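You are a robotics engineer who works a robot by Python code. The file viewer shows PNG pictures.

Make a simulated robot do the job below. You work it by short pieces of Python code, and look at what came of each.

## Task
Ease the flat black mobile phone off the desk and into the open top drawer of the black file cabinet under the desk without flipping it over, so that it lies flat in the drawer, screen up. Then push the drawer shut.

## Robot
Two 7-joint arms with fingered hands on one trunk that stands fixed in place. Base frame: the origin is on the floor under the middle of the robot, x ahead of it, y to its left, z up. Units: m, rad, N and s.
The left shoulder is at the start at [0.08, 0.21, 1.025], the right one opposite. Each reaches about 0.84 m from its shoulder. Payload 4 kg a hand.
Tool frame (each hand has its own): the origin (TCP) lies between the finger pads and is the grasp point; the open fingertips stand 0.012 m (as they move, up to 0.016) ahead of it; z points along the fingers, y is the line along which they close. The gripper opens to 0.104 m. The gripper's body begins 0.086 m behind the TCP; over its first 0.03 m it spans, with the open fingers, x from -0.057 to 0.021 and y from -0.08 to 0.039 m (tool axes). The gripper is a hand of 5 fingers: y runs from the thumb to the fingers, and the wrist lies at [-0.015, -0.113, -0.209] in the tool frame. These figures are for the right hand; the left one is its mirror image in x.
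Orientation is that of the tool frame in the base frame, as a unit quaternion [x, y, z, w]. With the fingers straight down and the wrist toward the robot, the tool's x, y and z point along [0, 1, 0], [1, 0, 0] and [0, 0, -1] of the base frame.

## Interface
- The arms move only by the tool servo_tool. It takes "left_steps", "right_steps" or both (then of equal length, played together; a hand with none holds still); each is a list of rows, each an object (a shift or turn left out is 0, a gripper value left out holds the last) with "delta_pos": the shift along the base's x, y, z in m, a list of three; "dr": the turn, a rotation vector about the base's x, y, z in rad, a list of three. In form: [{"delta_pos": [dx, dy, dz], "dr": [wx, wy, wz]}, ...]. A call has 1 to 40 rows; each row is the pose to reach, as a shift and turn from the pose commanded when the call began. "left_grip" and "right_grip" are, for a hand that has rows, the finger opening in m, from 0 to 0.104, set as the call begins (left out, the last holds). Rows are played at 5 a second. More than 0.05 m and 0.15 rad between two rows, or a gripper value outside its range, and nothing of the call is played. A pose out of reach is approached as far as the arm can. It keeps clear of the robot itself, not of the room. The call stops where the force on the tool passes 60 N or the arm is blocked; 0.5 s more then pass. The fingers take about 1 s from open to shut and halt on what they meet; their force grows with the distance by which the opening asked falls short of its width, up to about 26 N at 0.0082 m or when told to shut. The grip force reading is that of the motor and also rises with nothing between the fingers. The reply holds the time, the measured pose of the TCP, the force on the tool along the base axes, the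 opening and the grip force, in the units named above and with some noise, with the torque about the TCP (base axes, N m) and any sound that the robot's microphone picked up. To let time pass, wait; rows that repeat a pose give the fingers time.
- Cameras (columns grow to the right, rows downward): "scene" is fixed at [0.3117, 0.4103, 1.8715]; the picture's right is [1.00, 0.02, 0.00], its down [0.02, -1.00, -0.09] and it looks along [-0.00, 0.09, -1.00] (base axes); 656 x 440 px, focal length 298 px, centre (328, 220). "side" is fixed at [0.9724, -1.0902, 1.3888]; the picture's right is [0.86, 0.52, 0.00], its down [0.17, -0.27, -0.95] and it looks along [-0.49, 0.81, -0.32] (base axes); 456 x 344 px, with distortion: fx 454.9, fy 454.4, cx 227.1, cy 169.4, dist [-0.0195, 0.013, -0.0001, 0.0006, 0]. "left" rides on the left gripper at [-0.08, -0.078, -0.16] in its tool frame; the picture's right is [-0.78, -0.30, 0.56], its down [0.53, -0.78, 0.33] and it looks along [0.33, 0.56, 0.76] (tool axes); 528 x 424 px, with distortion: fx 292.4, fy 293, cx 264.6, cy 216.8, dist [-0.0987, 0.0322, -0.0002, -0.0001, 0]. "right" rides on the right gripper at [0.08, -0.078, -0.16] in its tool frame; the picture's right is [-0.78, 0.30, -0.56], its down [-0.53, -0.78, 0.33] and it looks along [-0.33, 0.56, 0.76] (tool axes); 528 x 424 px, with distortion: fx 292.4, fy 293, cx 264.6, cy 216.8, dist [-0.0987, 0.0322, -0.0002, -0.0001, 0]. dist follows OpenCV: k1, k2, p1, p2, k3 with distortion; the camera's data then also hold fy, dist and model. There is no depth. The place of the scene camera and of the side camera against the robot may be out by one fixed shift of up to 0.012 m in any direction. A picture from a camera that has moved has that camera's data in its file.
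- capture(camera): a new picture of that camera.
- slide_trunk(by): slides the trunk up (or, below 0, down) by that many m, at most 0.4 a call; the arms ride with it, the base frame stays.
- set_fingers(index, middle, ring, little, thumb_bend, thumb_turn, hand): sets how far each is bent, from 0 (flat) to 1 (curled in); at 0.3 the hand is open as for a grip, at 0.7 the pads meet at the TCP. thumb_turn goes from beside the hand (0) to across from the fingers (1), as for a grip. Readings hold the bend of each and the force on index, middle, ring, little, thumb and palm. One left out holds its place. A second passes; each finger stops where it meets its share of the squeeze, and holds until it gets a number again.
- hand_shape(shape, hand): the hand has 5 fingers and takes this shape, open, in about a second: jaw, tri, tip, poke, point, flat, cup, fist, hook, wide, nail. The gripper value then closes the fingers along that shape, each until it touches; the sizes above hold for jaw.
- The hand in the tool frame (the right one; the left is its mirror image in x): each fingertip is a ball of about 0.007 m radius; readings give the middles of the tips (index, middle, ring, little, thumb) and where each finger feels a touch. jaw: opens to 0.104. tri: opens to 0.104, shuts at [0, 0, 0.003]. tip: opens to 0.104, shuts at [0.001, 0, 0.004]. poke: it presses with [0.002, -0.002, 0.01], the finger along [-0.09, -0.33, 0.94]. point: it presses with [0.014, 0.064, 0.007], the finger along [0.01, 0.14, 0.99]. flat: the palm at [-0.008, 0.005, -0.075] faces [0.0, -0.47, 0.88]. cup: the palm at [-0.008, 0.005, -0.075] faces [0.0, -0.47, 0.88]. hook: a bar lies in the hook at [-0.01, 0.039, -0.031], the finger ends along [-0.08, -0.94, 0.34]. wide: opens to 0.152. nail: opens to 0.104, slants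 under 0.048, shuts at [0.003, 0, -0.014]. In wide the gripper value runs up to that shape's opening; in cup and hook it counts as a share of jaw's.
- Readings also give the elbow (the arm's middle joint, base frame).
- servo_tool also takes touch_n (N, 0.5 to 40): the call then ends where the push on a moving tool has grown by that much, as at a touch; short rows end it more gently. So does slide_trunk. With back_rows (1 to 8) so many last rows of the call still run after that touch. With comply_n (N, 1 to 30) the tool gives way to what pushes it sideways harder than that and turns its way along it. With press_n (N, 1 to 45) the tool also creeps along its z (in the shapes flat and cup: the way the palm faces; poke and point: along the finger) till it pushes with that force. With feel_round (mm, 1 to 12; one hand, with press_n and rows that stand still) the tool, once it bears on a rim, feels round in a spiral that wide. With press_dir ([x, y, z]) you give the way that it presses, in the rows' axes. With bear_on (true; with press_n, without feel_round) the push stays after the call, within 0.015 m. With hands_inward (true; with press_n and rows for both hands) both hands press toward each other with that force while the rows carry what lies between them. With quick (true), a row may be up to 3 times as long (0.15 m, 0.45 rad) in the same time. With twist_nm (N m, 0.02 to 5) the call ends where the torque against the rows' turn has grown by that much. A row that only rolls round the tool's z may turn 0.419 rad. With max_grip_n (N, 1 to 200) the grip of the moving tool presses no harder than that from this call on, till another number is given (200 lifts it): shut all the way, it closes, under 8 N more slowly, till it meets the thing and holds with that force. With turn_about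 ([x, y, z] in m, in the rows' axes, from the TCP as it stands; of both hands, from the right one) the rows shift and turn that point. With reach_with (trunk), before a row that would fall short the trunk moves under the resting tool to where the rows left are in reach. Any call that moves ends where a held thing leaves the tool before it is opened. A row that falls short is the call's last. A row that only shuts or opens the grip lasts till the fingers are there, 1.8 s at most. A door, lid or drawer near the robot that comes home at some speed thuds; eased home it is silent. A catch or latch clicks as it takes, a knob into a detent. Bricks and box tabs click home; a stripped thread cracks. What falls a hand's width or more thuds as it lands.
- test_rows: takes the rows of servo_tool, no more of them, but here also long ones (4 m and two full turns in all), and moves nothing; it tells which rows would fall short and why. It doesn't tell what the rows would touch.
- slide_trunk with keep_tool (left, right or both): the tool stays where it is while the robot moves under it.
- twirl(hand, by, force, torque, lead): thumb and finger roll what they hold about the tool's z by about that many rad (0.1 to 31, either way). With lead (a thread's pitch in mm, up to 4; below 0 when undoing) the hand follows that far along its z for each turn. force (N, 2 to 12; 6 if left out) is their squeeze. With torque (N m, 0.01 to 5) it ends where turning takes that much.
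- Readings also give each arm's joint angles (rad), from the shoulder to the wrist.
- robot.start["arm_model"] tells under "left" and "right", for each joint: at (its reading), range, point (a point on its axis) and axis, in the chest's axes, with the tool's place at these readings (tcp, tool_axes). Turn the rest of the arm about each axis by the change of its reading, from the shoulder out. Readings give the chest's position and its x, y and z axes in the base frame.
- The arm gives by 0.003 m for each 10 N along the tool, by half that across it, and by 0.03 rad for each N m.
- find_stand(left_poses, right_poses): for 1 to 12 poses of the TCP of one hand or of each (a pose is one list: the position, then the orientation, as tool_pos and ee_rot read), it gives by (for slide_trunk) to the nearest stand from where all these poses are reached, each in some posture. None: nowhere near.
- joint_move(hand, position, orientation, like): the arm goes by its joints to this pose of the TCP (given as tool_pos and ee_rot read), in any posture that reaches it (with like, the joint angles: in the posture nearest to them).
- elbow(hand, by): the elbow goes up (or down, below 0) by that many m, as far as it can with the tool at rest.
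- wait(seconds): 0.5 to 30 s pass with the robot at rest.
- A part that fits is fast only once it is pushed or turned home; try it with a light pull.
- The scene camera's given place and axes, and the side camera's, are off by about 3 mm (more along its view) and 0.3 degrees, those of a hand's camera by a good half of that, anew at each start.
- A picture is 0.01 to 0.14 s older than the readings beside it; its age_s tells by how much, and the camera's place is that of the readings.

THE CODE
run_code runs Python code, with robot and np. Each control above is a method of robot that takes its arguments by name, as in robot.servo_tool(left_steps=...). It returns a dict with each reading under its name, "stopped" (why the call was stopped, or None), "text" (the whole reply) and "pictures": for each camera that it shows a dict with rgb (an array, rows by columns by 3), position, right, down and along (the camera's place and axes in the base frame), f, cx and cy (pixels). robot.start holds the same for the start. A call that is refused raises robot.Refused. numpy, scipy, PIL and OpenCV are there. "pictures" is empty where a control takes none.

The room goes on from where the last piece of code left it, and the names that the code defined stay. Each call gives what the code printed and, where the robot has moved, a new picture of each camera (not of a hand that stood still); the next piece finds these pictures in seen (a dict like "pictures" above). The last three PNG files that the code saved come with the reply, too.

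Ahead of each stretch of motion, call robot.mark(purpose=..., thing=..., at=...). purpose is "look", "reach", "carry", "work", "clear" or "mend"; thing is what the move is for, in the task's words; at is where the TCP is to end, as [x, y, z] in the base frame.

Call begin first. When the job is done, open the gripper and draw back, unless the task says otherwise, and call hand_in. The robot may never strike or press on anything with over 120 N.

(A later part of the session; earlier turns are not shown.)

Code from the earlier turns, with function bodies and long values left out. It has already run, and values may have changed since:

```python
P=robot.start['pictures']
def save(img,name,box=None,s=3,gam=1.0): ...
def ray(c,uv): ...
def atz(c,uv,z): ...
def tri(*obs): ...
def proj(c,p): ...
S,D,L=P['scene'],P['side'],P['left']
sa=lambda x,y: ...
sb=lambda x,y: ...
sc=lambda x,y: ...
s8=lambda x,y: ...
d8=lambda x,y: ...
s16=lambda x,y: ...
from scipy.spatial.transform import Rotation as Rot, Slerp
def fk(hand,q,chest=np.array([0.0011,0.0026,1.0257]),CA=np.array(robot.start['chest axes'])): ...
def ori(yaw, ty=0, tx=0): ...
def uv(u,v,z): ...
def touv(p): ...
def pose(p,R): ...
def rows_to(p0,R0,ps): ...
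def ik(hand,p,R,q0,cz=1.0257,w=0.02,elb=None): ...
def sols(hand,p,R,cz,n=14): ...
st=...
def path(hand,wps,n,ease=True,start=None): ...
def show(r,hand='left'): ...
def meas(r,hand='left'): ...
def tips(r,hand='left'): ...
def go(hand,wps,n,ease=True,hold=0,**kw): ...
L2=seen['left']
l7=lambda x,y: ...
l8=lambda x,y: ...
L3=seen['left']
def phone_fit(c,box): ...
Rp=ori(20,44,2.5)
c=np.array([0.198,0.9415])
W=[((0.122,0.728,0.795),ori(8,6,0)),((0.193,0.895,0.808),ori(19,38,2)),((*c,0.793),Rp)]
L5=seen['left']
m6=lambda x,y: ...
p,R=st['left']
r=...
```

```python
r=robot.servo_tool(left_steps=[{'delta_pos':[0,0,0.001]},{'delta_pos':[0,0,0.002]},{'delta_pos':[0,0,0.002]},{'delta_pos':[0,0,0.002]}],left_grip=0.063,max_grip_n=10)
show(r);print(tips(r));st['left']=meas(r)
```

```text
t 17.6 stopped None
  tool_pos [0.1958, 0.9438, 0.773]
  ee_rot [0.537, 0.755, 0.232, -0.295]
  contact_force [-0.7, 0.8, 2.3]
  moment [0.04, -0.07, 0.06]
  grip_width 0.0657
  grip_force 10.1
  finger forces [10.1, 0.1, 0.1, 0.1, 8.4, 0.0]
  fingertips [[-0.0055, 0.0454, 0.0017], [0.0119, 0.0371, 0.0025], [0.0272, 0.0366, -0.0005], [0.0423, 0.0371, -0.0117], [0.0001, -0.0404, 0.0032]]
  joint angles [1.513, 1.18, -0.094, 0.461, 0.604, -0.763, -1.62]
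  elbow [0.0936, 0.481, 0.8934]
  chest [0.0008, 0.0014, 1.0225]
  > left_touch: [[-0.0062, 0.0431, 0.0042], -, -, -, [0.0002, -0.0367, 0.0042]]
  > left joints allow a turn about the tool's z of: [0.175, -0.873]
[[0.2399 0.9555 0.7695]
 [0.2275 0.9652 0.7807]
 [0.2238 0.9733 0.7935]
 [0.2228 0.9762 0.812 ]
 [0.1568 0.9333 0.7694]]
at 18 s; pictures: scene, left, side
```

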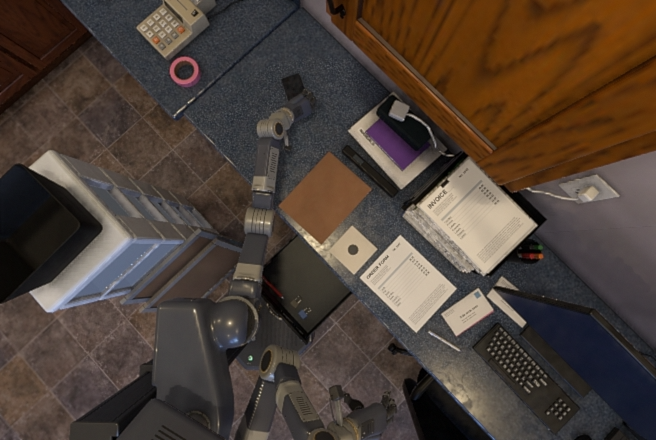

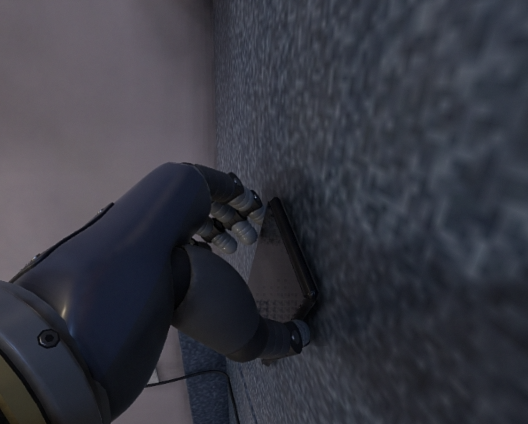

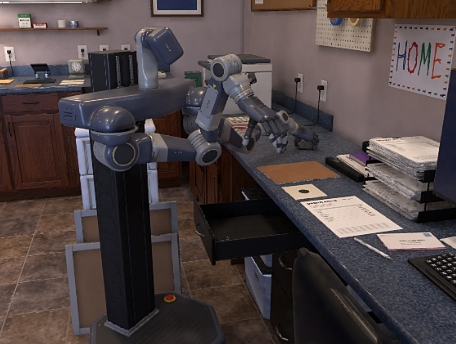

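```python
p,R=st['left']
print(atz(L,sc(547,559),0.763),atz(L,sc(1034,694),0.763))
W=[((0.193,0.935,p[2]+0.0015),R),((0.129,0.719,p[2]+0.0015),ori(20,32,2))]
rows=path('left',W,17)
print(robot.test_rows(left_steps=rows)['text'])
robot.mark(purpose='work',thing='mobile phone',at=[0.129,0.719,0.7745])
r=go('left',W,17)
print(tips(r))
```

```text
[0.3145 0.7623 0.763 ] [0.1312 0.5497 0.763 ]
every row is in reach
left fingertips at the last pose, as now bent (base frame): [[0.174, 0.73, 0.769], [0.162, 0.74, 0.778], [0.158, 0.751, 0.789], [0.155, 0.757, 0.807], [0.091, 0.706, 0.77]]
t 21.3 stopped None
  tool_pos [0.1288, 0.7167, 0.774]
  ee_rot [0.555, 0.785, 0.171, -0.216]
  contact_force [0.2, 0.0, 0.2]
  moment [0.06, -0.04, 0.0]
  grip_width 0.0661
  grip_force 9.1
  finger forces [7.7, 3.9, 0.0, 0.0, 7.7, 0.0]
  fingertips [[-0.0065, 0.0437, 0.004], [0.0104, 0.0361, 0.0033], [0.0263, 0.0357, -0.0005], [0.0432, 0.0363, -0.0119], [-0.0016, -0.0423, 0.0032]]
  joint angles [1.611, 0.579, 0.061, 1.635, 0.501, -1.527, -1.365]
  elbow [0.0733, 0.3567, 0.7608]
  chest [0.0004, 0.0015, 1.0226]
  > left_touch: [[-0.0062, 0.0405, 0.0043], [0.0074, 0.0345, 0.0119], -, -, [-0.0011, -0.0362, 0.0038]]
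  > left joints allow a turn about the tool's z of: [2.793, -4.538]
[[0.1714 0.7278 0.7684]
 [0.1594 0.7384 0.7777]
 [0.155  0.749  0.7894]
 [0.1523 0.7569 0.808 ]
 [0.0888 0.7033 0.7692]]
at 21 s; pictures: scene, left, side
```

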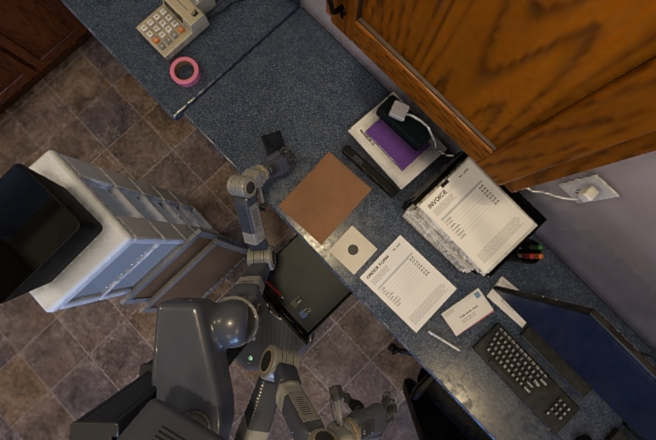

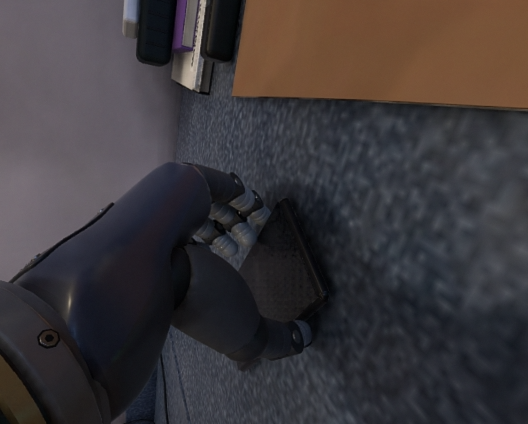

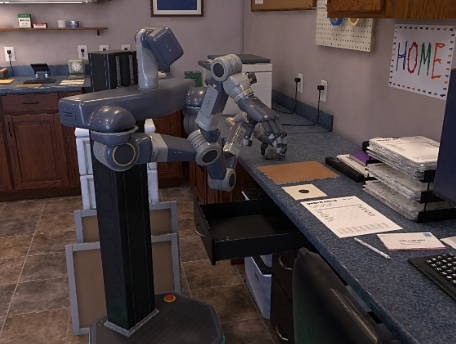

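```python
st['left']=meas(r)
L6=seen['left'];S6=seen['scene'];D6=seen['side']
save(L6['rgb'],'a.png',(215,180,350,385),6,0.45)
save(S6['rgb'],'b.png',(225,110,325,210),10,0.6)
save(D6['rgb'],'c.png',(60,100,340,344),4,0.55)
q=np.array(r['left_joint angles'])
g=np.array([0.115,0.762,0.772])
for cz in (1.12,1.17,1.22):
  for yaw in (-20,-45):
    st0=(g,ori(20))
    W=[(g+[0,0,0.04],ori(20)),(uv(0.47,-0.27,0.82),ori((20+yaw)/2)),(uv(0.355,-0.05,0.81),ori(yaw)),(uv(0.355,-0.04,0.60),ori(yaw))]
    rows=path('left',W,16,False,start=st0)
    qq=ik('left',g,ori(20),q,cz)[0];print('cz',cz,'yaw',yaw)
    for i,w in enumerate(rows):
        pp=g+w['delta_pos'];RR=Rot.from_rotvec(w['dr'])*ori(20)
        qq,e,a,pts=ik('left',pp,RR,qq,cz)
        if i%2 or e>0.002: print('  ',pp.round(2),qq.round(2),'elb',pts[3].round(2),round(e,3),round(a,3))
```

```text
cz 1.12 yaw -20
   [0.12 0.74 0.82] [ 1.67  0.95  0.1   0.89  0.56 -1.7  -1.31] elb [0.06 0.44 0.93] 0.0 0.0
   [0.13 0.64 0.82] [ 1.66  0.68  0.1   1.36  0.64 -1.96 -1.3 ] elb [0.07 0.38 0.87] 0.0 0.0
   [0.14 0.53 0.82] [ 1.87  0.39 -0.22  1.77  0.83 -2.01 -1.22] elb [0.05 0.3  0.84] 0.02 0.038
   [0.15 0.48 0.82] [ 1.87  0.23 -0.26  1.94  0.81 -2.01 -1.25] elb [0.06 0.26 0.82] 0.034 0.069
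   [0.17 0.42 0.82] [ 1.87  0.02 -0.31  2.13  0.75 -2.01 -1.31] elb [0.08 0.19 0.82] 0.041 0.093
   [0.2  0.32 0.81] [ 0.15 -0.45  1.09  2.38  1.09 -1.82 -0.99] elb [-0.05  0.17  0.85] 0.0 0.0
   [0.22 0.28 0.8 ] [ 0.19 -0.56  0.84  2.43  1.01 -1.65 -0.95] elb [-0.09  0.16  0.87] 0.0 0.0
   [0.22 0.28 0.73] [ 0.25 -0.69  0.57  2.24  0.92 -1.31 -1.1 ] elb [-0.12  0.15  0.9 ] 0.0 0.0
   [0.22 0.28 0.6 ] [ 0.25 -0.64  0.42  1.82  0.93 -0.98 -1.34] elb [-0.11  0.15  0.89] 0.0 0.0
cz 1.12 yaw -45
   [0.12 0.74 0.82] [ 1.67  0.95  0.1   0.88  0.56 -1.7  -1.32] elb [0.06 0.44 0.93] 0.0 0.0
   [0.13 0.64 0.82] [ 1.67  0.72  0.08  1.3   0.66 -2.   -1.39] elb [0.06 0.39 0.88] 0.0 0.0
   [0.13 0.58 0.82] [ 1.87  0.59 -0.25  1.5   0.88 -2.01 -1.32] elb [0.03 0.35 0.86] 0.013 0.019
   [0.14 0.53 0.82] [ 1.87  0.45 -0.31  1.66  0.88 -2.01 -1.35] elb [0.04 0.32 0.84] 0.039 0.062
   [0.15 0.48 0.82] [ 1.87  0.32 -0.38  1.81  0.86 -2.01 -1.38] elb [0.05 0.28 0.83] 0.058 0.097
   [0.17 0.42 0.82] [ 1.87  0.14 -0.48  1.97  0.79 -2.01 -1.43] elb [0.06 0.23 0.82] 0.072 0.129
   [0.2  0.32 0.81] [-0.37 -0.58  1.42  2.26  1.32 -1.85 -1.13] elb [-0.08  0.25  0.87] 0.0 0.0
   [0.22 0.28 0.8 ] [-0.34 -0.58  1.22  2.3   1.24 -1.77 -1.12] elb [-0.09  0.25  0.87] 0.0 0.0
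   [0.22 0.28 0.73] [-0.21 -0.66  0.88  2.13  1.11 -1.48 -1.29] elb [-0.11  0.24  0.89] 0.0 0.0
   [0.22 0.28 0.6 ] [-0.19 -0.61  0.68  1.74  1.07 -1.17 -1.55] elb [-0.1   0.23  0.88] 0.0 0.0
cz 1.17 yaw -20
   [0.12 0.74 0.82] [ 1.67  0.89  0.1   0.81  0.56 -1.59 -1.38] elb [0.06 0.43 0.97] 0.0 0.0
   [0.13 0.64 0.82] [ 1.67  0.61  0.09  1.3   0.62 -1.85 -1.38] elb [0.07 0.36 0.91] 0.0 0.0
   [0.14 0.53 0.82] [ 1.79  0.32 -0.08  1.71  0.75 -2.01 -1.38] elb [0.06 0.28 0.88] 0.0 0.0
   [0.15 0.48 0.82] [ 1.87  0.17 -0.2   1.87  0.76 -2.01 -1.4 ] elb [0.07 0.24 0.87] 0.009 0.02
   [0.17 0.42 0.82] [-0.07 -0.29  1.55  2.04  1.01 -1.87 -1.24] elb [-0.01  0.2   0.88] 0.0 0.0
   [0.2  0.32 0.81] [ 0.24 -0.59  0.85  2.28  1.04 -1.56 -1.11] elb [-0.09  0.15  0.93] 0.0 0.0
   [0.22 0.28 0.8 ] [ 0.26 -0.66  0.65  2.31  0.95 -1.43 -1.07] elb [-0.11  0.15  0.94] 0.0 0.0
   [0.22 0.28 0.73] [ 0.28 -0.69  0.48  2.08  0.9  -1.17 -1.21] elb [-0.11  0.14  0.95] 0.0 0.0
   [0.22 0.28 0.6 ] [ 0.27 -0.58  0.39  1.63  0.97 -0.9  -1.48] elb [-0.09  0.16  0.93] 0.0 0.0
cz 1.17 yaw -45
   [0.12 0.74 0.82] [ 1.68  0.9   0.1   0.79  0.56 -1.6  -1.4 ] elb [0.06 0.43 0.97] 0.0 0.0
   [0.13 0.64 0.82] [ 1.68  0.64  0.07  1.24  0.63 -1.89 -1.47] elb [0.06 0.37 0.92] 0.0 0.0
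   [0.14 0.53 0.82] [ 1.87  0.38 -0.25  1.61  0.8  -2.01 -1.5 ] elb [0.05 0.3  0.88] 0.015 0.026
   [0.15 0.48 0.82] [ 1.87  0.23 -0.31  1.76  0.77 -2.01 -1.55] elb [0.06 0.26 0.87] 0.033 0.062
   [0.17 0.42 0.82] [ 1.87  0.03 -0.38  1.92  0.69 -2.01 -1.64] elb [0.08 0.2  0.87] 0.044 0.096
   [0.2  0.32 0.81] [-0.02 -0.42  1.1   2.16  1.08 -1.88 -1.37] elb [-0.05  0.2   0.9 ] 0.0 0.0
   [0.22 0.28 0.8 ] [-0.01 -0.48  0.9   2.19  1.05 -1.76 -1.34] elb [-0.07  0.2   0.91] 0.0 0.0
   [0.22 0.28 0.73] [ 0.03 -0.55  0.7   1.99  0.99 -1.48 -1.48] elb [-0.09  0.19  0.92] 0.0 0.0
   [0.22 0.28 0.6 ] [ 0.02 -0.47  0.6   1.55  0.98 -1.19 -1.74] elb [-0.07  0.2   0.91] 0.0 0.0
cz 1.22 yaw -20
   [0.12 0.74 0.82] [ 1.68  0.87  0.11  0.69  0.56 -1.47 -1.47] elb [0.06 0.42 1.01] 0.0 0.0
   [0.13 0.64 0.82] [ 1.67  0.55  0.09  1.21  0.61 -1.73 -1.47] elb [0.07 0.35 0.95] 0.0 0.0
   [0.14 0.53 0.82] [ 1.67  0.25  0.07  1.62  0.66 -1.9  -1.52] elb [0.08 0.26 0.92] 0.0 0.0
   [0.17 0.42 0.82] [ 1.63 -0.06  0.03  1.93  0.68 -1.95 -1.58] elb [0.08 0.17 0.92] 0.0 0.0
   [0.2  0.32 0.81] [ 1.54 -0.4  -0.06  2.14  0.63 -1.85 -1.64] elb [0.07 0.08 0.95] 0.0 0.0
   [0.22 0.28 0.8 ] [ 1.5  -0.52 -0.12  2.17  0.58 -1.74 -1.66] elb [0.07 0.04 0.97] 0.0 0.0
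   [0.22 0.28 0.73] [ 1.5  -0.54 -0.12  1.91  0.57 -1.51 -1.81] elb [0.06 0.04 0.97] 0.0 0.0
   [0.22 0.28 0.6 ] [ 1.51 -0.41 -0.12  1.41  0.63 -1.21 -2.04] elb [0.07 0.07 0.95] 0.0 0.0
cz 1.22 yaw -45
   [0.12 0.74 0.82] [ 1.68  0.88  0.1   0.67  0.56 -1.47 -1.49] elb [0.06 0.43 1.01] 0.0 0.0
   [0.13 0.64 0.82] [ 1.68  0.59  0.07  1.14  0.62 -1.77 -1.56] elb [0.06 0.36 0.96] 0.0 0.0
   [0.14 0.53 0.82] [ 1.68  0.32  0.03  1.53  0.66 -2.   -1.68] elb [0.07 0.28 0.93] 0.0 0.0
   [0.15 0.48 0.82] [ 1.87  0.19 -0.25  1.67  0.72 -2.01 -1.69] elb [0.06 0.24 0.92] 0.007 0.013
   [0.17 0.42 0.82] [ 1.87  0.01 -0.32  1.82  0.65 -2.01 -1.78] elb [0.08 0.19 0.92] 0.018 0.041
   [0.2  0.32 0.81] [ 0.5  -0.31  0.66  2.04  0.86 -1.89 -1.63] elb [-0.01  0.15  0.94] 0.0 0.0
   [0.22 0.28 0.8 ] [ 0.47 -0.39  0.52  2.06  0.85 -1.78 -1.59] elb [-0.03  0.14  0.95] 0.0 0.0
   [0.22 0.28 0.73] [ 0.46 -0.42  0.44  1.83  0.82 -1.53 -1.73] elb [-0.04  0.14  0.95] 0.0 0.0
   [0.22 0.28 0.6 ] [ 0.44 -0.3   0.42  1.33  0.82 -1.24 -1.99] elb [-0.01  0.16  0.94] 0.0 0.0
at 21 s; pictures: a.png, b.png, c.png
```

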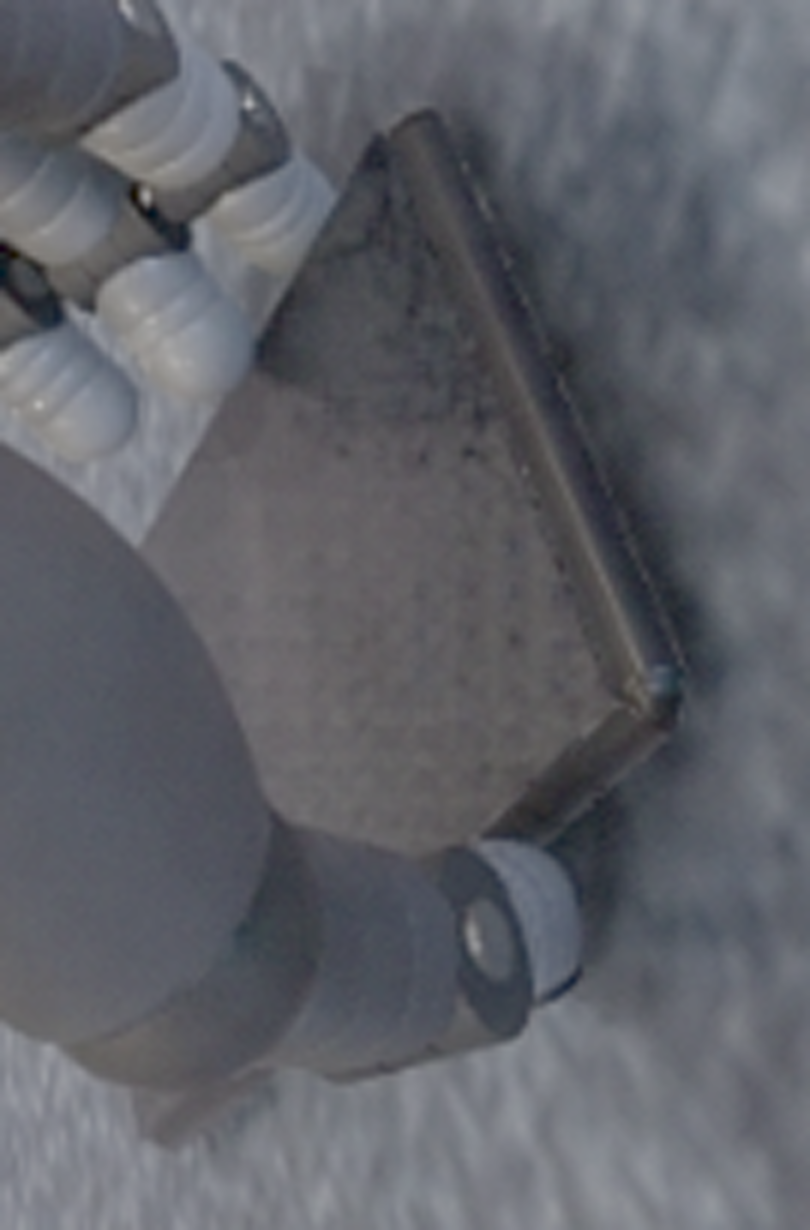

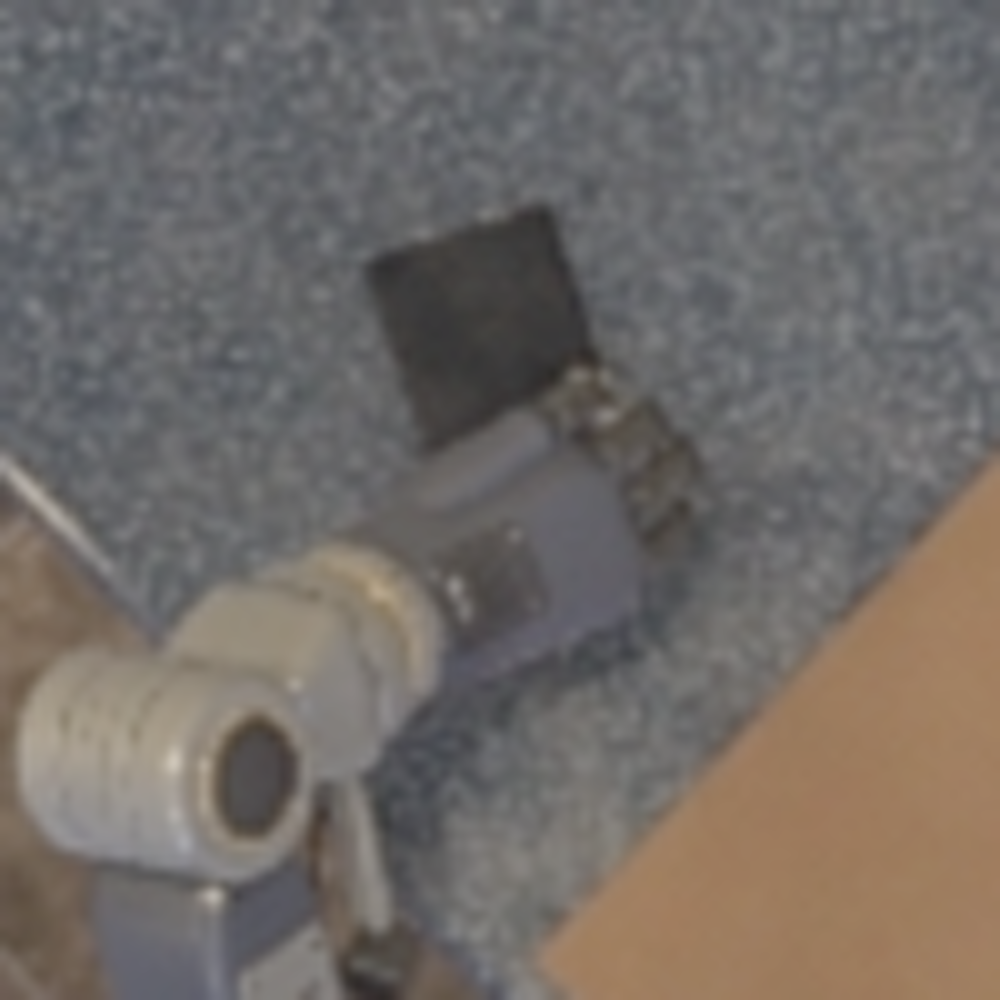

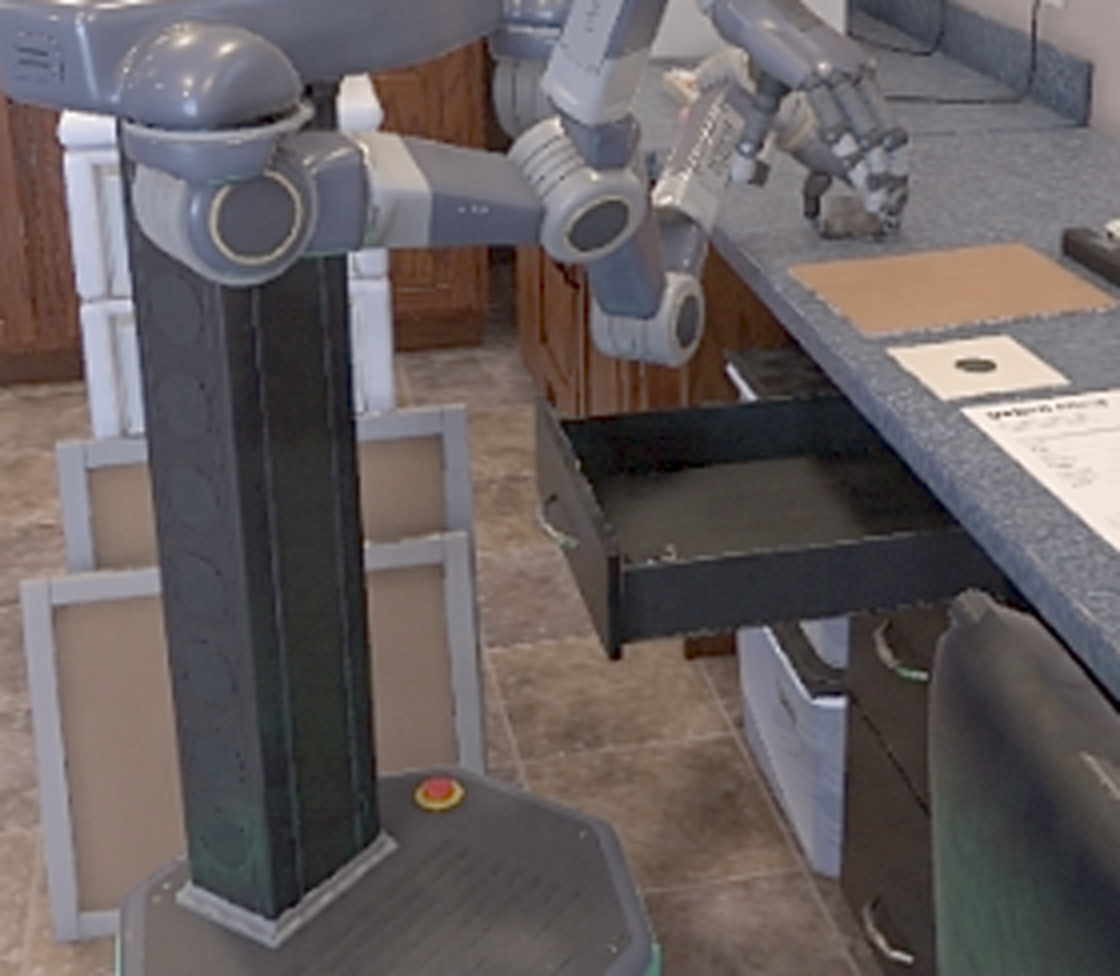

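```python
n6=lambda x,y:(215+(x+.5)/6-.5,180+(y+.5)/6-.5)
for z in (0.768,0.7695):
    print([atz(L6,n6(*q),z) for q in [(383,133),(618,698)]])
print(atz(L6,n6(142,1130),0.768))
s10=lambda x,y:(225+(x+.5)/10-.5,110+(y+.5)/10-.5)
far=[atz(S6,s10(*q),0.776) for q in [(362,262),(548,200)]];print(far,np.mean(far,0),np.mean(far,0)-np.mean([atz(S,s16(*q),0.776) for q in [(175,228),(462,135)]],0))
print('folder scene',atz(S,sa(677,447),0.772),atz(S,sa(476,662),0.772),atz(S,sa(848,598),0.772),'hand',atz(L,sc(547,559),0.762),atz(L,sc(1034,694),0.762),atz(L,sc(620,294),0.762))
print('cd',atz(S,sa(771,838),0.77),atz(L,sc(950,154),0.76))
Rr=P['right']
print('form',atz(S,sa(1026,1170),0.77),atz(Rr,sc(332,328),0.76), atz(S,sa(1187,995),0.77),atz(Rr,sc(265,120),0.76))
print('edge by right cam',[touv(atz(Rr,sc(*q),0.76)) for q in [(0,440),(250,412),(500,372)]])
for z in (0.645,0.655,0.665): print('right wall top by right cam',z,[touv(atz(Rr,sc(*q),z)) for q in [(12,490),(50,670),(88,840)]])
```

```text
[array([0.1739, 0.7002, 0.768 ]), array([0.1097, 0.6765, 0.768 ])]
[array([0.1728, 0.6978, 0.7695]), array([0.1096, 0.6745, 0.7695])]
[0.0617 0.8112 0.768 ]
[array([0.0478, 0.8209, 0.776 ]), array([0.1171, 0.8468, 0.776 ])] [0.0824 0.8338 0.776 ] [-0.0654 -0.2269  0.    ]
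folder scene [0.3065 0.7678 0.772 ] [0.1247 0.5589 0.772 ] [0.4694 0.6273 0.772 ] hand [0.3149 0.7628 0.762 ] [0.1311 0.5496 0.762 ] [0.4798 0.6218 0.762 ]
cd [0.4014 0.4027 0.77  ] [0.4108 0.3935 0.76  ]
form [0.6348 0.112  0.77  ] [0.6383 0.1093 0.76  ] [0.7812 0.2698 0.77  ] [0.7866 0.2656 0.76  ]
edge by right cam [array([0.4713, 0.1448, 0.76  ]), array([0.4656, 0.2922, 0.76  ]), array([0.4699, 0.5286, 0.76  ])]
right wall top by right cam 0.645 [array([0.472, 0.137, 0.645]), array([0.3352, 0.1371, 0.645 ]), array([0.2164, 0.1366, 0.645 ])]
right wall top by right cam 0.655 [array([0.4691, 0.1378, 0.655 ]), array([0.3349, 0.1378, 0.655 ]), array([0.2182, 0.1374, 0.655 ])]
right wall top by right cam 0.665 [array([0.4663, 0.1385, 0.665 ]), array([0.3345, 0.1386, 0.665 ]), array([0.22  , 0.1382, 0.665 ])]
at 21 s; pictures: none, as the robot has not moved
```

```python
p,R=st['left']
G=np.array([0.1182,0.754]);Rg=ori(20,0,0)
W=[(p+[-0.001,0.003,0.004],ori(20,30,2)),((*G,0.781),Rg)]
rows=path('left',W,8)
rows=[{'delta_pos':[0,0,0],'dr':[0,0,0]}]+rows
print(robot.test_rows(left_steps=rows)['text'])
robot.mark(purpose='reach',thing='mobile phone',at=[0.118,0.754,0.772])
r=robot.servo_tool(left_steps=rows,left_grip=0.092);show(r);print(tips(r))
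if not r['stopped']:
    r=robot.slide_trunk(by=0.2,keep_tool='left');show(r);print(tips(r))
st['left']=meas(r)
```

```text
every row is in reach
left fingertips at the last pose, as now bent (base frame): [[0.163, 0.765, 0.776], [0.15, 0.778, 0.777], [0.144, 0.793, 0.78], [0.14, 0.808, 0.792], [0.081, 0.74, 0.777]]
t 24.3 stopped None
  tool_pos [0.1211, 0.756, 0.7818]
  ee_rot [0.576, 0.817, -0.001, 0.001]
  contact_force [0.1, 0.3, -0.6]
  moment [0.03, 0.0, -0.02]
  grip_width 0.0924
  grip_force 0.1
  finger forces [0.0, 0.0, 0.0, 0.0, 0.0, 0.1]
  fingertips [[-0.006, 0.0528, 0.0039], [0.011, 0.054, 0.0036], [0.028, 0.0536, -0.0005], [0.0432, 0.0521, -0.0162], [0.0005, -0.0544, 0.0025]]
  joint angles [1.663, 1.068, 0.11, 0.89, 0.55, -1.782, -1.213]
  elbow [0.0612, 0.4604, 0.865]
  chest [0.0012, 0.0037, 1.0242]
  > left joints allow a turn about the tool's z of: [0.698, -3.142]
[[0.1728 0.7681 0.7779]
 [0.1683 0.7845 0.7781]
 [0.1622 0.8004 0.7822]
 [0.1557 0.8142 0.7979]
 [0.0697 0.7382 0.7793]]
t 27.7 stopped None
  tool_pos [0.1202, 0.7557, 0.7797]
  ee_rot [0.576, 0.817, 0.0, -0.001]
  contact_force [-0.8, 0.4, 0.5]
  moment [-0.04, -0.05, 0.02]
  grip_width 0.0924
  grip_force 0.1
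  finger forces [0.0, 0.1, 0.0, 0.1, 0.0, 0.1]
  fingertips [[-0.006, 0.0528, 0.0039], [0.011, 0.054, 0.0036], [0.028, 0.0536, -0.0005], [0.0432, 0.0521, -0.0162], [0.0005, -0.0544, 0.0025]]
  joint angles [1.679, 0.911, 0.117, 0.497, 0.562, -1.328, -1.531]
  elbow [0.0571, 0.4337, 1.0221]
  chest [0.0001, 0.0036, 1.2219]
[[0.1719 0.7678 0.7757]
 [0.1674 0.7842 0.7761]
 [0.1613 0.8001 0.7802]
 [0.1548 0.8139 0.7959]
 [0.0688 0.7379 0.7773]]
at 28 s; pictures: scene, right, left, side
```

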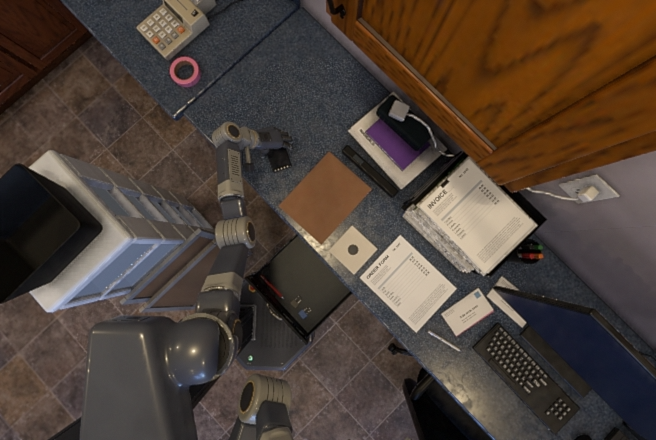

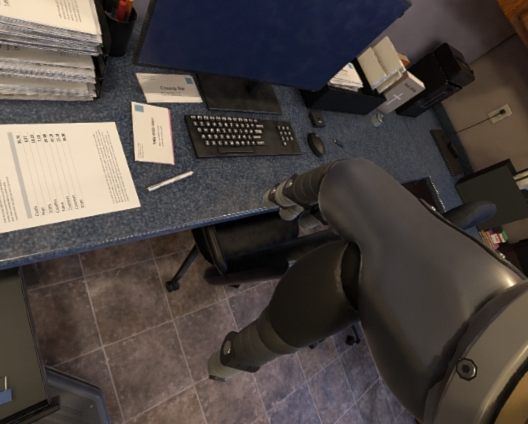

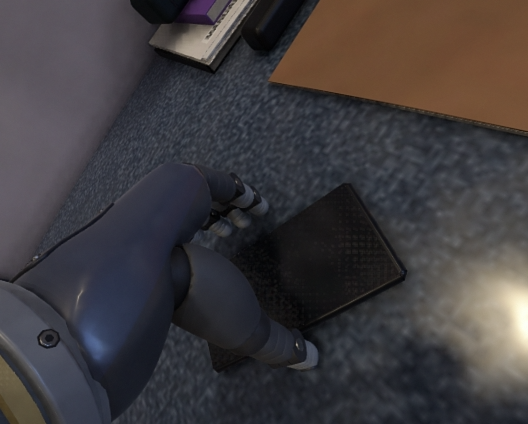

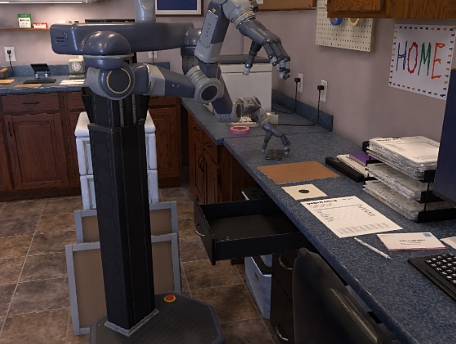

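```python
L7=seen['left'];S7=seen['scene'];R7=seen['right']
save(L7['rgb'],'a.png',(190,165,425,390),5,0.45)
save(R7['rgb'],'b.png',(0,240,130,424),6,0.45)
save(S7['rgb'],'c.png',(230,220,370,360),8,0.45)
for yaw in (20,0,-20):
    W=[((*G,0.771),Rg),((*G,0.80),Rg),(uv(0.47,-0.27,0.81),ori(20)),(uv(0.37,-0.14,0.77),ori((20+yaw)/2)),(uv(0.355,-0.04,0.70),ori(yaw)),(uv(0.355,-0.04,0.595),ori(yaw))]
    print(yaw,robot.test_rows(left_steps=path('left',W,30,False))['text'])
```

```text
20 every row is in reach
left fingertips at the last pose, as now bent (base frame): [[0.274, 0.291, 0.592], [0.269, 0.308, 0.592], [0.262, 0.323, 0.596], [0.257, 0.336, 0.612], [0.172, 0.26, 0.593]]
0 every row is in reach
left fingertips at the last pose, as now bent (base frame): [[0.275, 0.273, 0.592], [0.276, 0.29, 0.592], [0.275, 0.307, 0.596], [0.274, 0.321, 0.612], [0.168, 0.278, 0.593]]
-20 every row is in reach
left fingertips at the last pose, as now bent (base frame): [[0.27, 0.255, 0.592], [0.277, 0.271, 0.592], [0.282, 0.287, 0.596], [0.286, 0.3, 0.612], [0.172, 0.297, 0.593]]
at 28 s; pictures: scene, side, a.png, b.png, c.png
```

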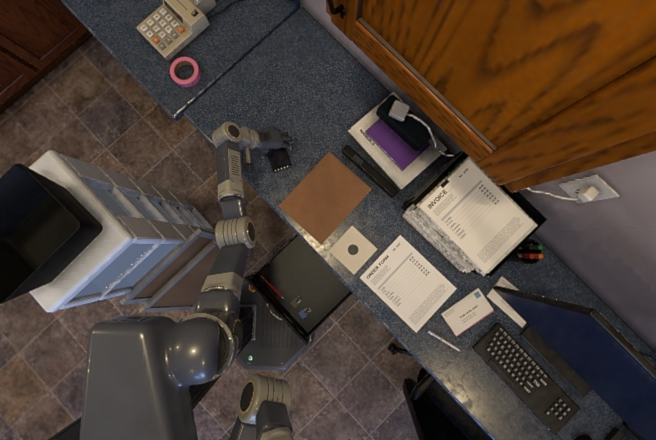

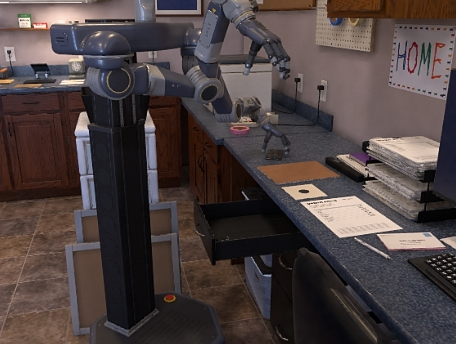

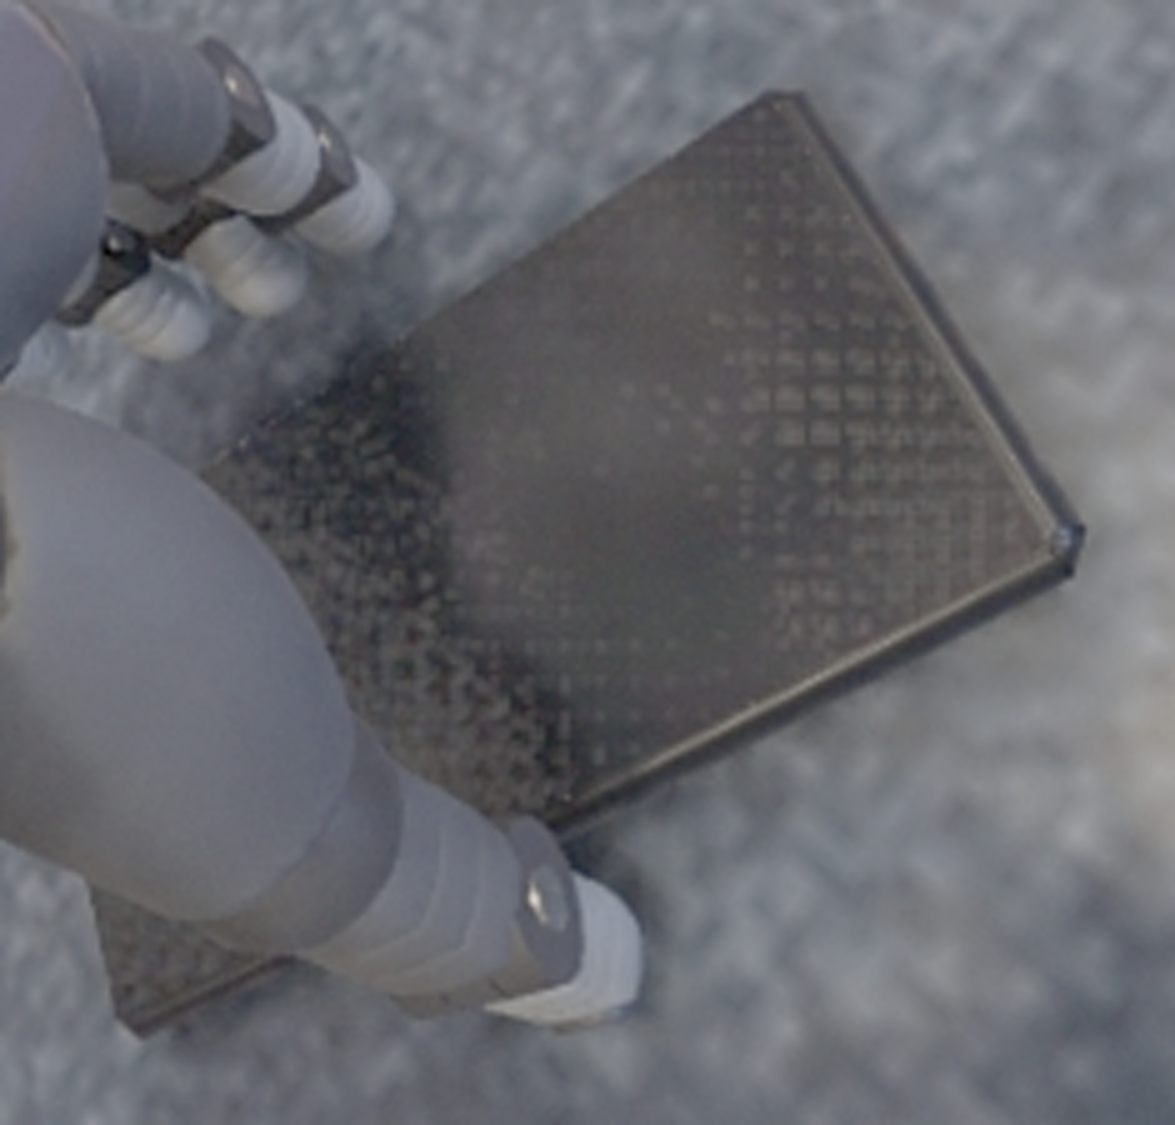

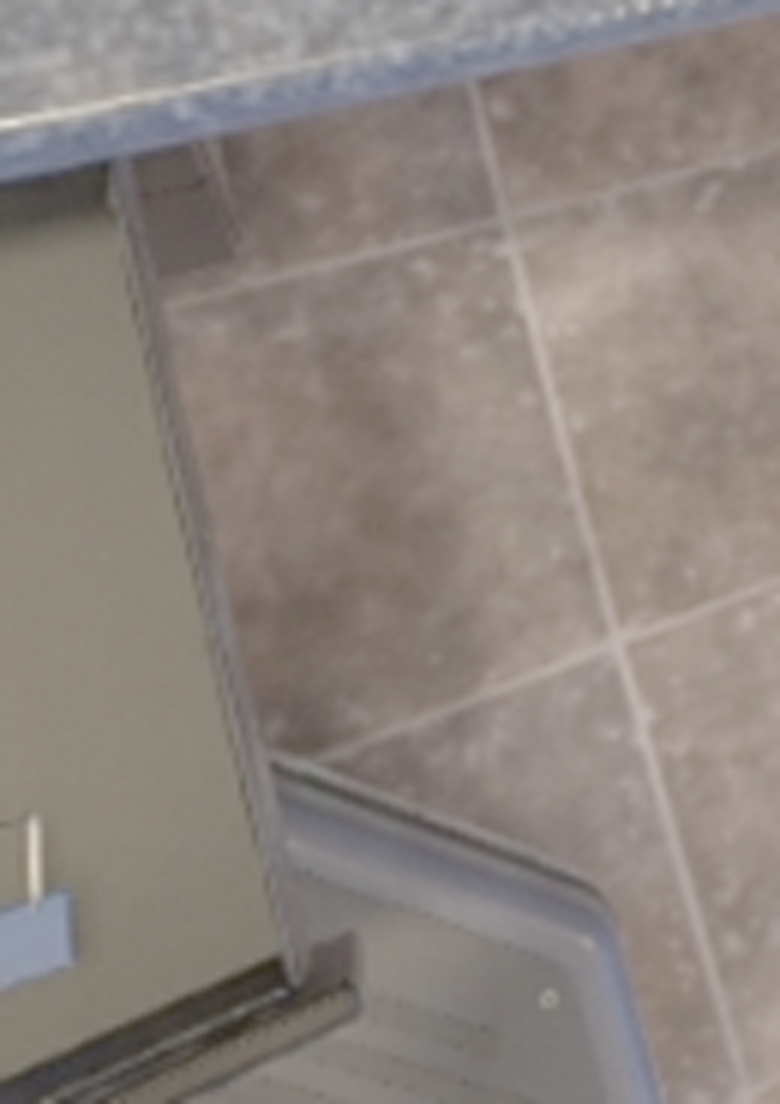

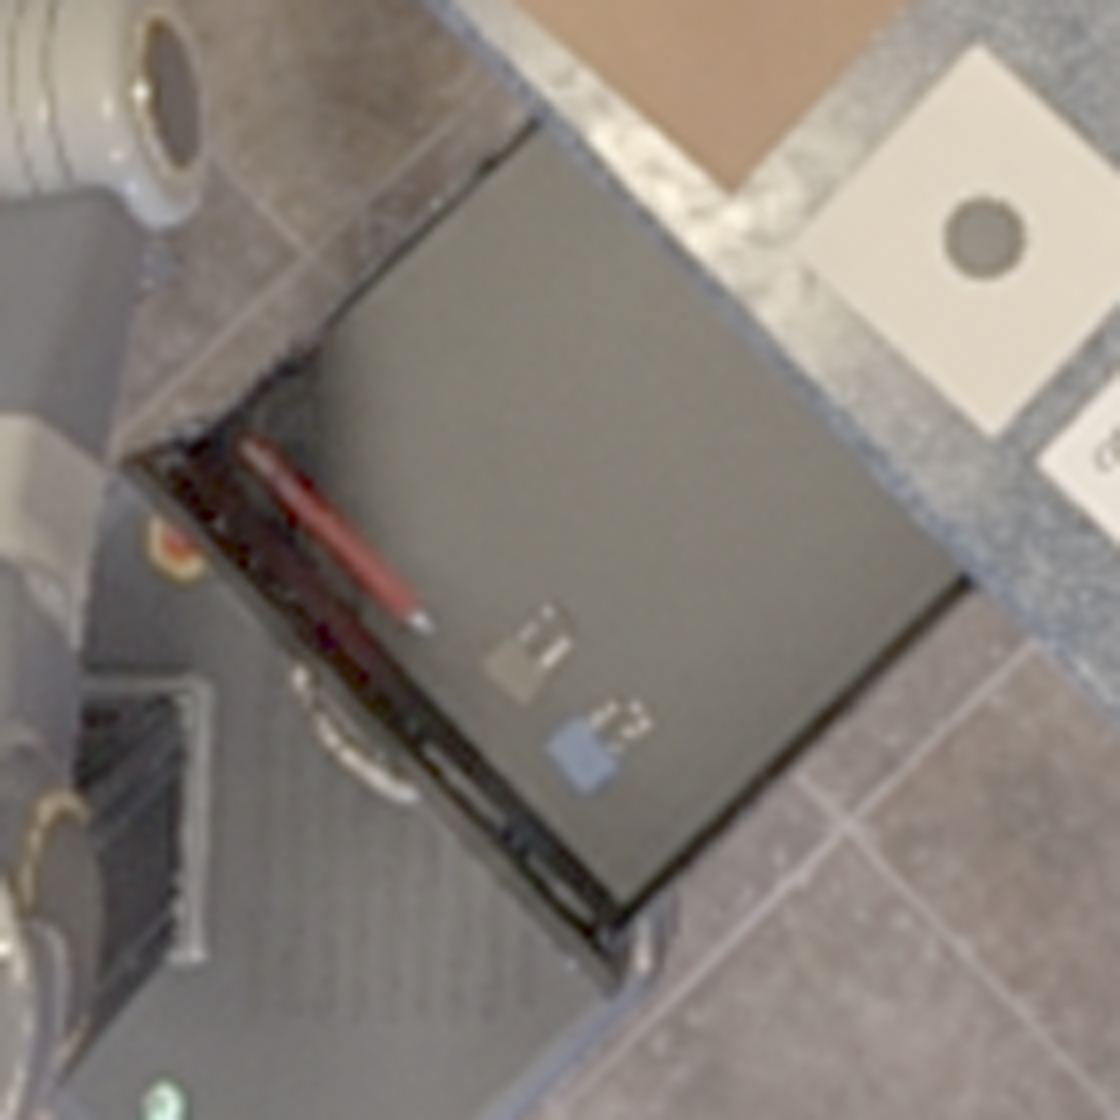

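```python
k5=lambda x,y:(190+(x+.5)/5-.5,165+(y+.5)/5-.5)
p,R=st['left']
cs=[atz(L7,k5(*q),0.7675) for q in [(775,92),(1055,550),(118,1020)]]
for c_ in cs: print(c_,R.inv().apply(c_-p))
cen=(cs[0]+cs[2])/2;print('centre',cen,R.inv().apply(cen-p),np.degrees(np.arctan2(*(cs[2]-cs[1])[1::-1])))
SH=np.array([0.008,-0.006,-0.010])
def shf(c): d=dict(c);d['position']=c['position']+SH;return d
Ss,Ds=shf(S7),shf(D)
t8=lambda x,y:(230+(x+.5)/8-.5,220+(y+.5)/8-.5)
r6=lambda x,y:((x+.5)/6-.5,240+(y+.5)/6-.5)
for nm,ob in [('front TR',[(Ss,t8(615,993)),(Ds,d8(260,470)),(R7,r6(358,1012))]),('front TL',[(Ss,t8(120,462)),(Ds,d8(114,157))]),('wall top front right',[(Ss,t8(615,935)),(Ds,d8(288,497)),(R7,r6(297,985))]),('clip',[(Ss,t8(622,765)),(R7,r6(72,890))]),('floor FR',[(Ss,t8(615,903)),(R7,r6(280,960))])]:
    pt,e=tri(*ob);print(nm,touv(pt),e)
for nm,q in [('clip1',(545,605)),('clip1b',(570,650)),('clip2',(655,720)),('pen a',(240,440)),('pen b',(432,630))]: print(nm,touv(atz(Ss,t8(*q),0.59)))
for q in [(325,330),(540,122),(620,920),(968,580)]: print('wall',touv(atz(Ss,t8(*q),0.655)))
for q in [(298,680),(345,760),(412,795)]: print('handle',touv(atz(Ss,t8(*q),0.63)))
print('cab bottom',touv(atz(R7,r6(235,258),0.0)),touv(atz(Rr,sc(72,546),0.0)),touv(tri((R7,r6(235,258)),(Rr,sc(72,546)))[0]))
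for z in (0.58,0.59,0.6): print('floor left',z,touv(atz(Ds,d8(235,322),z)),touv(atz(Ds,d8(650,272),z)))
for q in [(205,685),(200,960)]: print('column foot',atz(Ss,t8(*q),0.25))
```

```text
[0.1761 0.7023 0.7675] [-0.0691  0.0347  0.012 ]
[0.1101 0.6787 0.7675] [-0.0692 -0.0354  0.0121]
[0.0611 0.8143 0.7675] [ 0.075  -0.036   0.0124]
centre [0.1186 0.7583 0.7675] [ 0.003  -0.0007  0.0122] 109.8732828102592
front TR [0.1948 0.1501 0.6825] [0.0022, 0.0014, 0.0009]
front TL [ 0.1936 -0.1977  0.6825] [0.0002, 0.0002]
wall top front right [0.208  0.1353 0.6608] [0.0016, 0.0003, 0.0019]
clip [0.2567 0.0836 0.6126] [0.0013, 0.0013]
floor FR [0.21   0.1302 0.6207] [0.0003, 0.0003]
clip1 [ 0.2801 -0.0004  0.59  ]
clip1b [0.2738 0.0254 0.59  ]
clip2 [0.2813 0.082  0.59  ]
pen a [ 0.2223 -0.1734  0.59  ]
pen b [ 0.2286 -0.0318  0.59  ]
wall [ 0.3047 -0.1783  0.655 ]
wall [ 0.4539 -0.18    0.655 ]
wall [0.2148 0.1326 0.655 ]
wall [0.4523 0.1326 0.655 ]
handle [ 0.1717 -0.0613  0.63  ]
handle [ 0.1621 -0.0159  0.63  ]
handle [0.1748 0.02   0.63  ]
cab bottom [0.5408 0.1476 0.    ] [0.5428 0.1502 0.    ] [0.5305 0.1505 0.0643]
floor left 0.58 [ 0.256  -0.2087  0.58  ] [ 0.4829 -0.217   0.58  ]
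floor left 0.59 [ 0.2518 -0.1877  0.59  ] [ 0.4759 -0.1959  0.59  ]
floor left 0.6 [ 0.2476 -0.1667  0.6   ] [ 0.4688 -0.1748  0.6   ]
column foot [-0.0578  0.0861  0.25  ]
column foot [-0.0531 -0.09    0.25  ]
at 28 s; pictures: none, as the robot has not moved
```

```python
Rg=ori(19.8,-2.5,0)
robot.mark(purpose='reach',thing='mobile phone',at=[0.1195,0.7555,0.772])
r=go('left',[((0.1195,0.7555,0.7755),Rg),((0.1195,0.7555,0.767),Rg)],5,ease=False,touch_n=2.5)
print(tips(r))
if r['left_tool_pos'][2]<0.7745 and r['left_contact_force'][2]<12:
    dz=0.0005 if r['left_contact_force'][2]<4 else 0.0015
    r=robot.servo_tool(left_steps=[{'delta_pos':[0,0,dz]}]*4,left_grip=0.062,max_grip_n=14)
    show(r);print(tips(r))
st['left']=meas(r)
```

```text
t 29.4 stopped stopped in row 5 (left hand): the force on the tool changed by as much as was asked; the commanded pose now lies on the row's line, as far along as the tool got
  tool_pos [0.1188, 0.7558, 0.7728]
  ee_rot [0.573, 0.819, -0.013, 0.017]
  contact_force [0.3, -0.7, 1.3]
  moment [0.03, -0.02, 0.01]
  grip_width 0.0918
  grip_force 0.1
  finger forces [0.1, 0.5, 0.1, 0.0, 0.0, 0.0]
  fingertips [[-0.006, 0.0528, 0.0039], [0.0109, 0.0528, 0.0028], [0.028, 0.0536, -0.0005], [0.0432, 0.0521, -0.0162], [0.0005, -0.0544, 0.0025]]
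  joint angles [1.691, 0.972, 0.124, 0.36, 0.565, -1.3, -1.55]
  elbow [0.0557, 0.4439, 1.037]
  chest [0.0001, 0.0036, 1.2219]
  > left_touch: [-, [0.0156, 0.0543, 0.0119], -, -, -]
  > left joints allow a turn about the tool's z of: [0.0, -2.618]
  > stopped in row 5 (left hand): the force on the tool changed by as much as was asked; the commanded pose now lies on the row's line, as far along as the tool got
[[0.1705 0.7681 0.7691]
 [0.1647 0.784  0.7694]
 [0.1596 0.8005 0.772 ]
 [0.1527 0.8149 0.787 ]
 [0.0676 0.7375 0.7704]]
t 30.9 stopped None
  tool_pos [0.1187, 0.7561, 0.7736]
  ee_rot [0.574, 0.819, -0.015, 0.016]
  contact_force [-1.4, -0.1, 0.5]
  moment [0.02, 0.04, 0.0]
  grip_width 0.0718
  grip_force 14.2
  finger forces [7.2, 3.1, 1.3, 0.1, 11.8, 0.0]
  fingertips [[-0.0058, 0.0413, 0.0042], [0.0112, 0.0417, 0.0043], [0.0276, 0.0413, -0.0001], [0.0423, 0.0386, -0.0135], [0.0001, -0.0438, 0.0029]]
  joint angles [1.691, 0.974, 0.122, 0.36, 0.562, -1.304, -1.545]
  elbow [0.0543, 0.4465, 1.0353]
  chest [0.0001, 0.0035, 1.2219]
  > left_touch: [[-0.0063, 0.0373, 0.0046], [0.0117, 0.0368, 0.0042], [0.0282, 0.0355, 0.0027], -, [-0.0003, -0.0387, 0.0055]]
  > left joints allow a turn about the tool's z of: [0.0, -2.618]
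[[0.1595 0.7646 0.7694]
 [0.1541 0.7807 0.7686]
 [0.1481 0.7961 0.7722]
 [0.1404 0.8096 0.785 ]
 [0.0775 0.7411 0.771 ]]
at 31 s; pictures: scene, left, side
```

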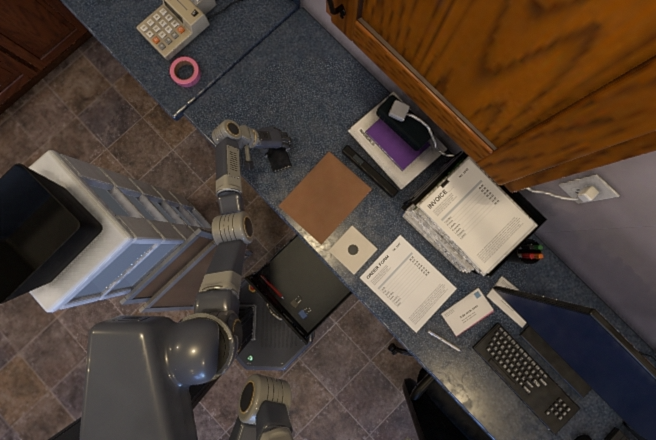

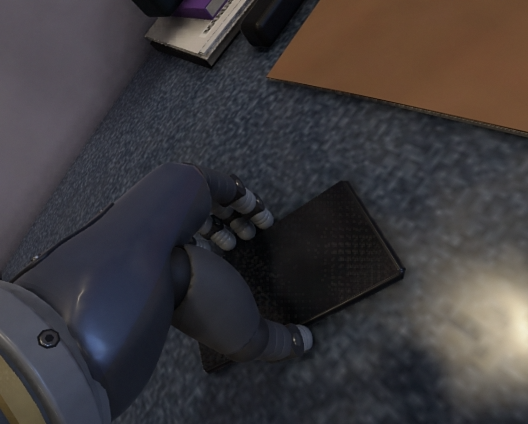

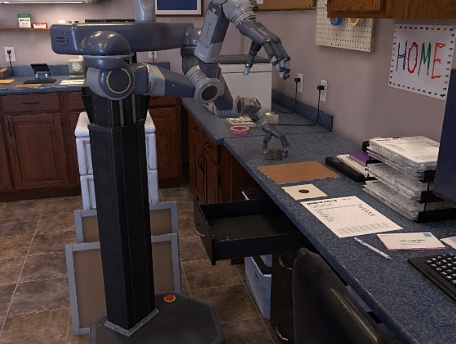

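```python
L8=seen['left']
p,R=st['left']
robot.mark(purpose='carry',thing='mobile phone',at=[float(x) for x in uv(0.355,-0.04,0.607)])
r=go('left',[(p+[0,-0.001,0.012],R)],4)
print(tips(r))
L9=robot.capture(camera='left')['pictures']['left']
save(np.concatenate([L8['rgb'][165:390,190:425],L9['rgb'][165:390,190:425]],1),'a.png',None,4,0.45)
```

```text
t 32.2 stopped None
  tool_pos [0.1206, 0.7538, 0.7852]
  ee_rot [0.574, 0.819, -0.013, 0.017]
  contact_force [-0.4, 0.1, -2.6]
  moment [-0.02, -0.03, -0.02]
  grip_width 0.0638
  grip_force 5.2
  finger forces [3.6, 1.2, 0.0, 0.0, 5.6, 0.0]
  fingertips [[-0.006, 0.0367, 0.004], [0.0111, 0.0377, 0.004], [0.0287, 0.0374, 0.0008], [0.0422, 0.0337, -0.0132], [0.0003, -0.0404, 0.0038]]
  joint angles [1.684, 0.948, 0.12, 0.445, 0.559, -1.351, -1.51]
  elbow [0.0561, 0.443, 1.0294]
  chest [0.0002, 0.0038, 1.2219]
  > left_touch: [[-0.0066, 0.0322, 0.0051], [0.0109, 0.0324, 0.0049], -, -, [0.0054, -0.0424, 0.0107]]
  > left joints allow a turn about the tool's z of: [0.175, -2.793]
[[0.1572 0.7605 0.7814]
 [0.1523 0.7769 0.7807]
 [0.146  0.7935 0.7831]
 [0.1377 0.8055 0.7965]
 [0.0826 0.7401 0.7815]]
at 32 s; pictures: scene, left, side, a.png
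```

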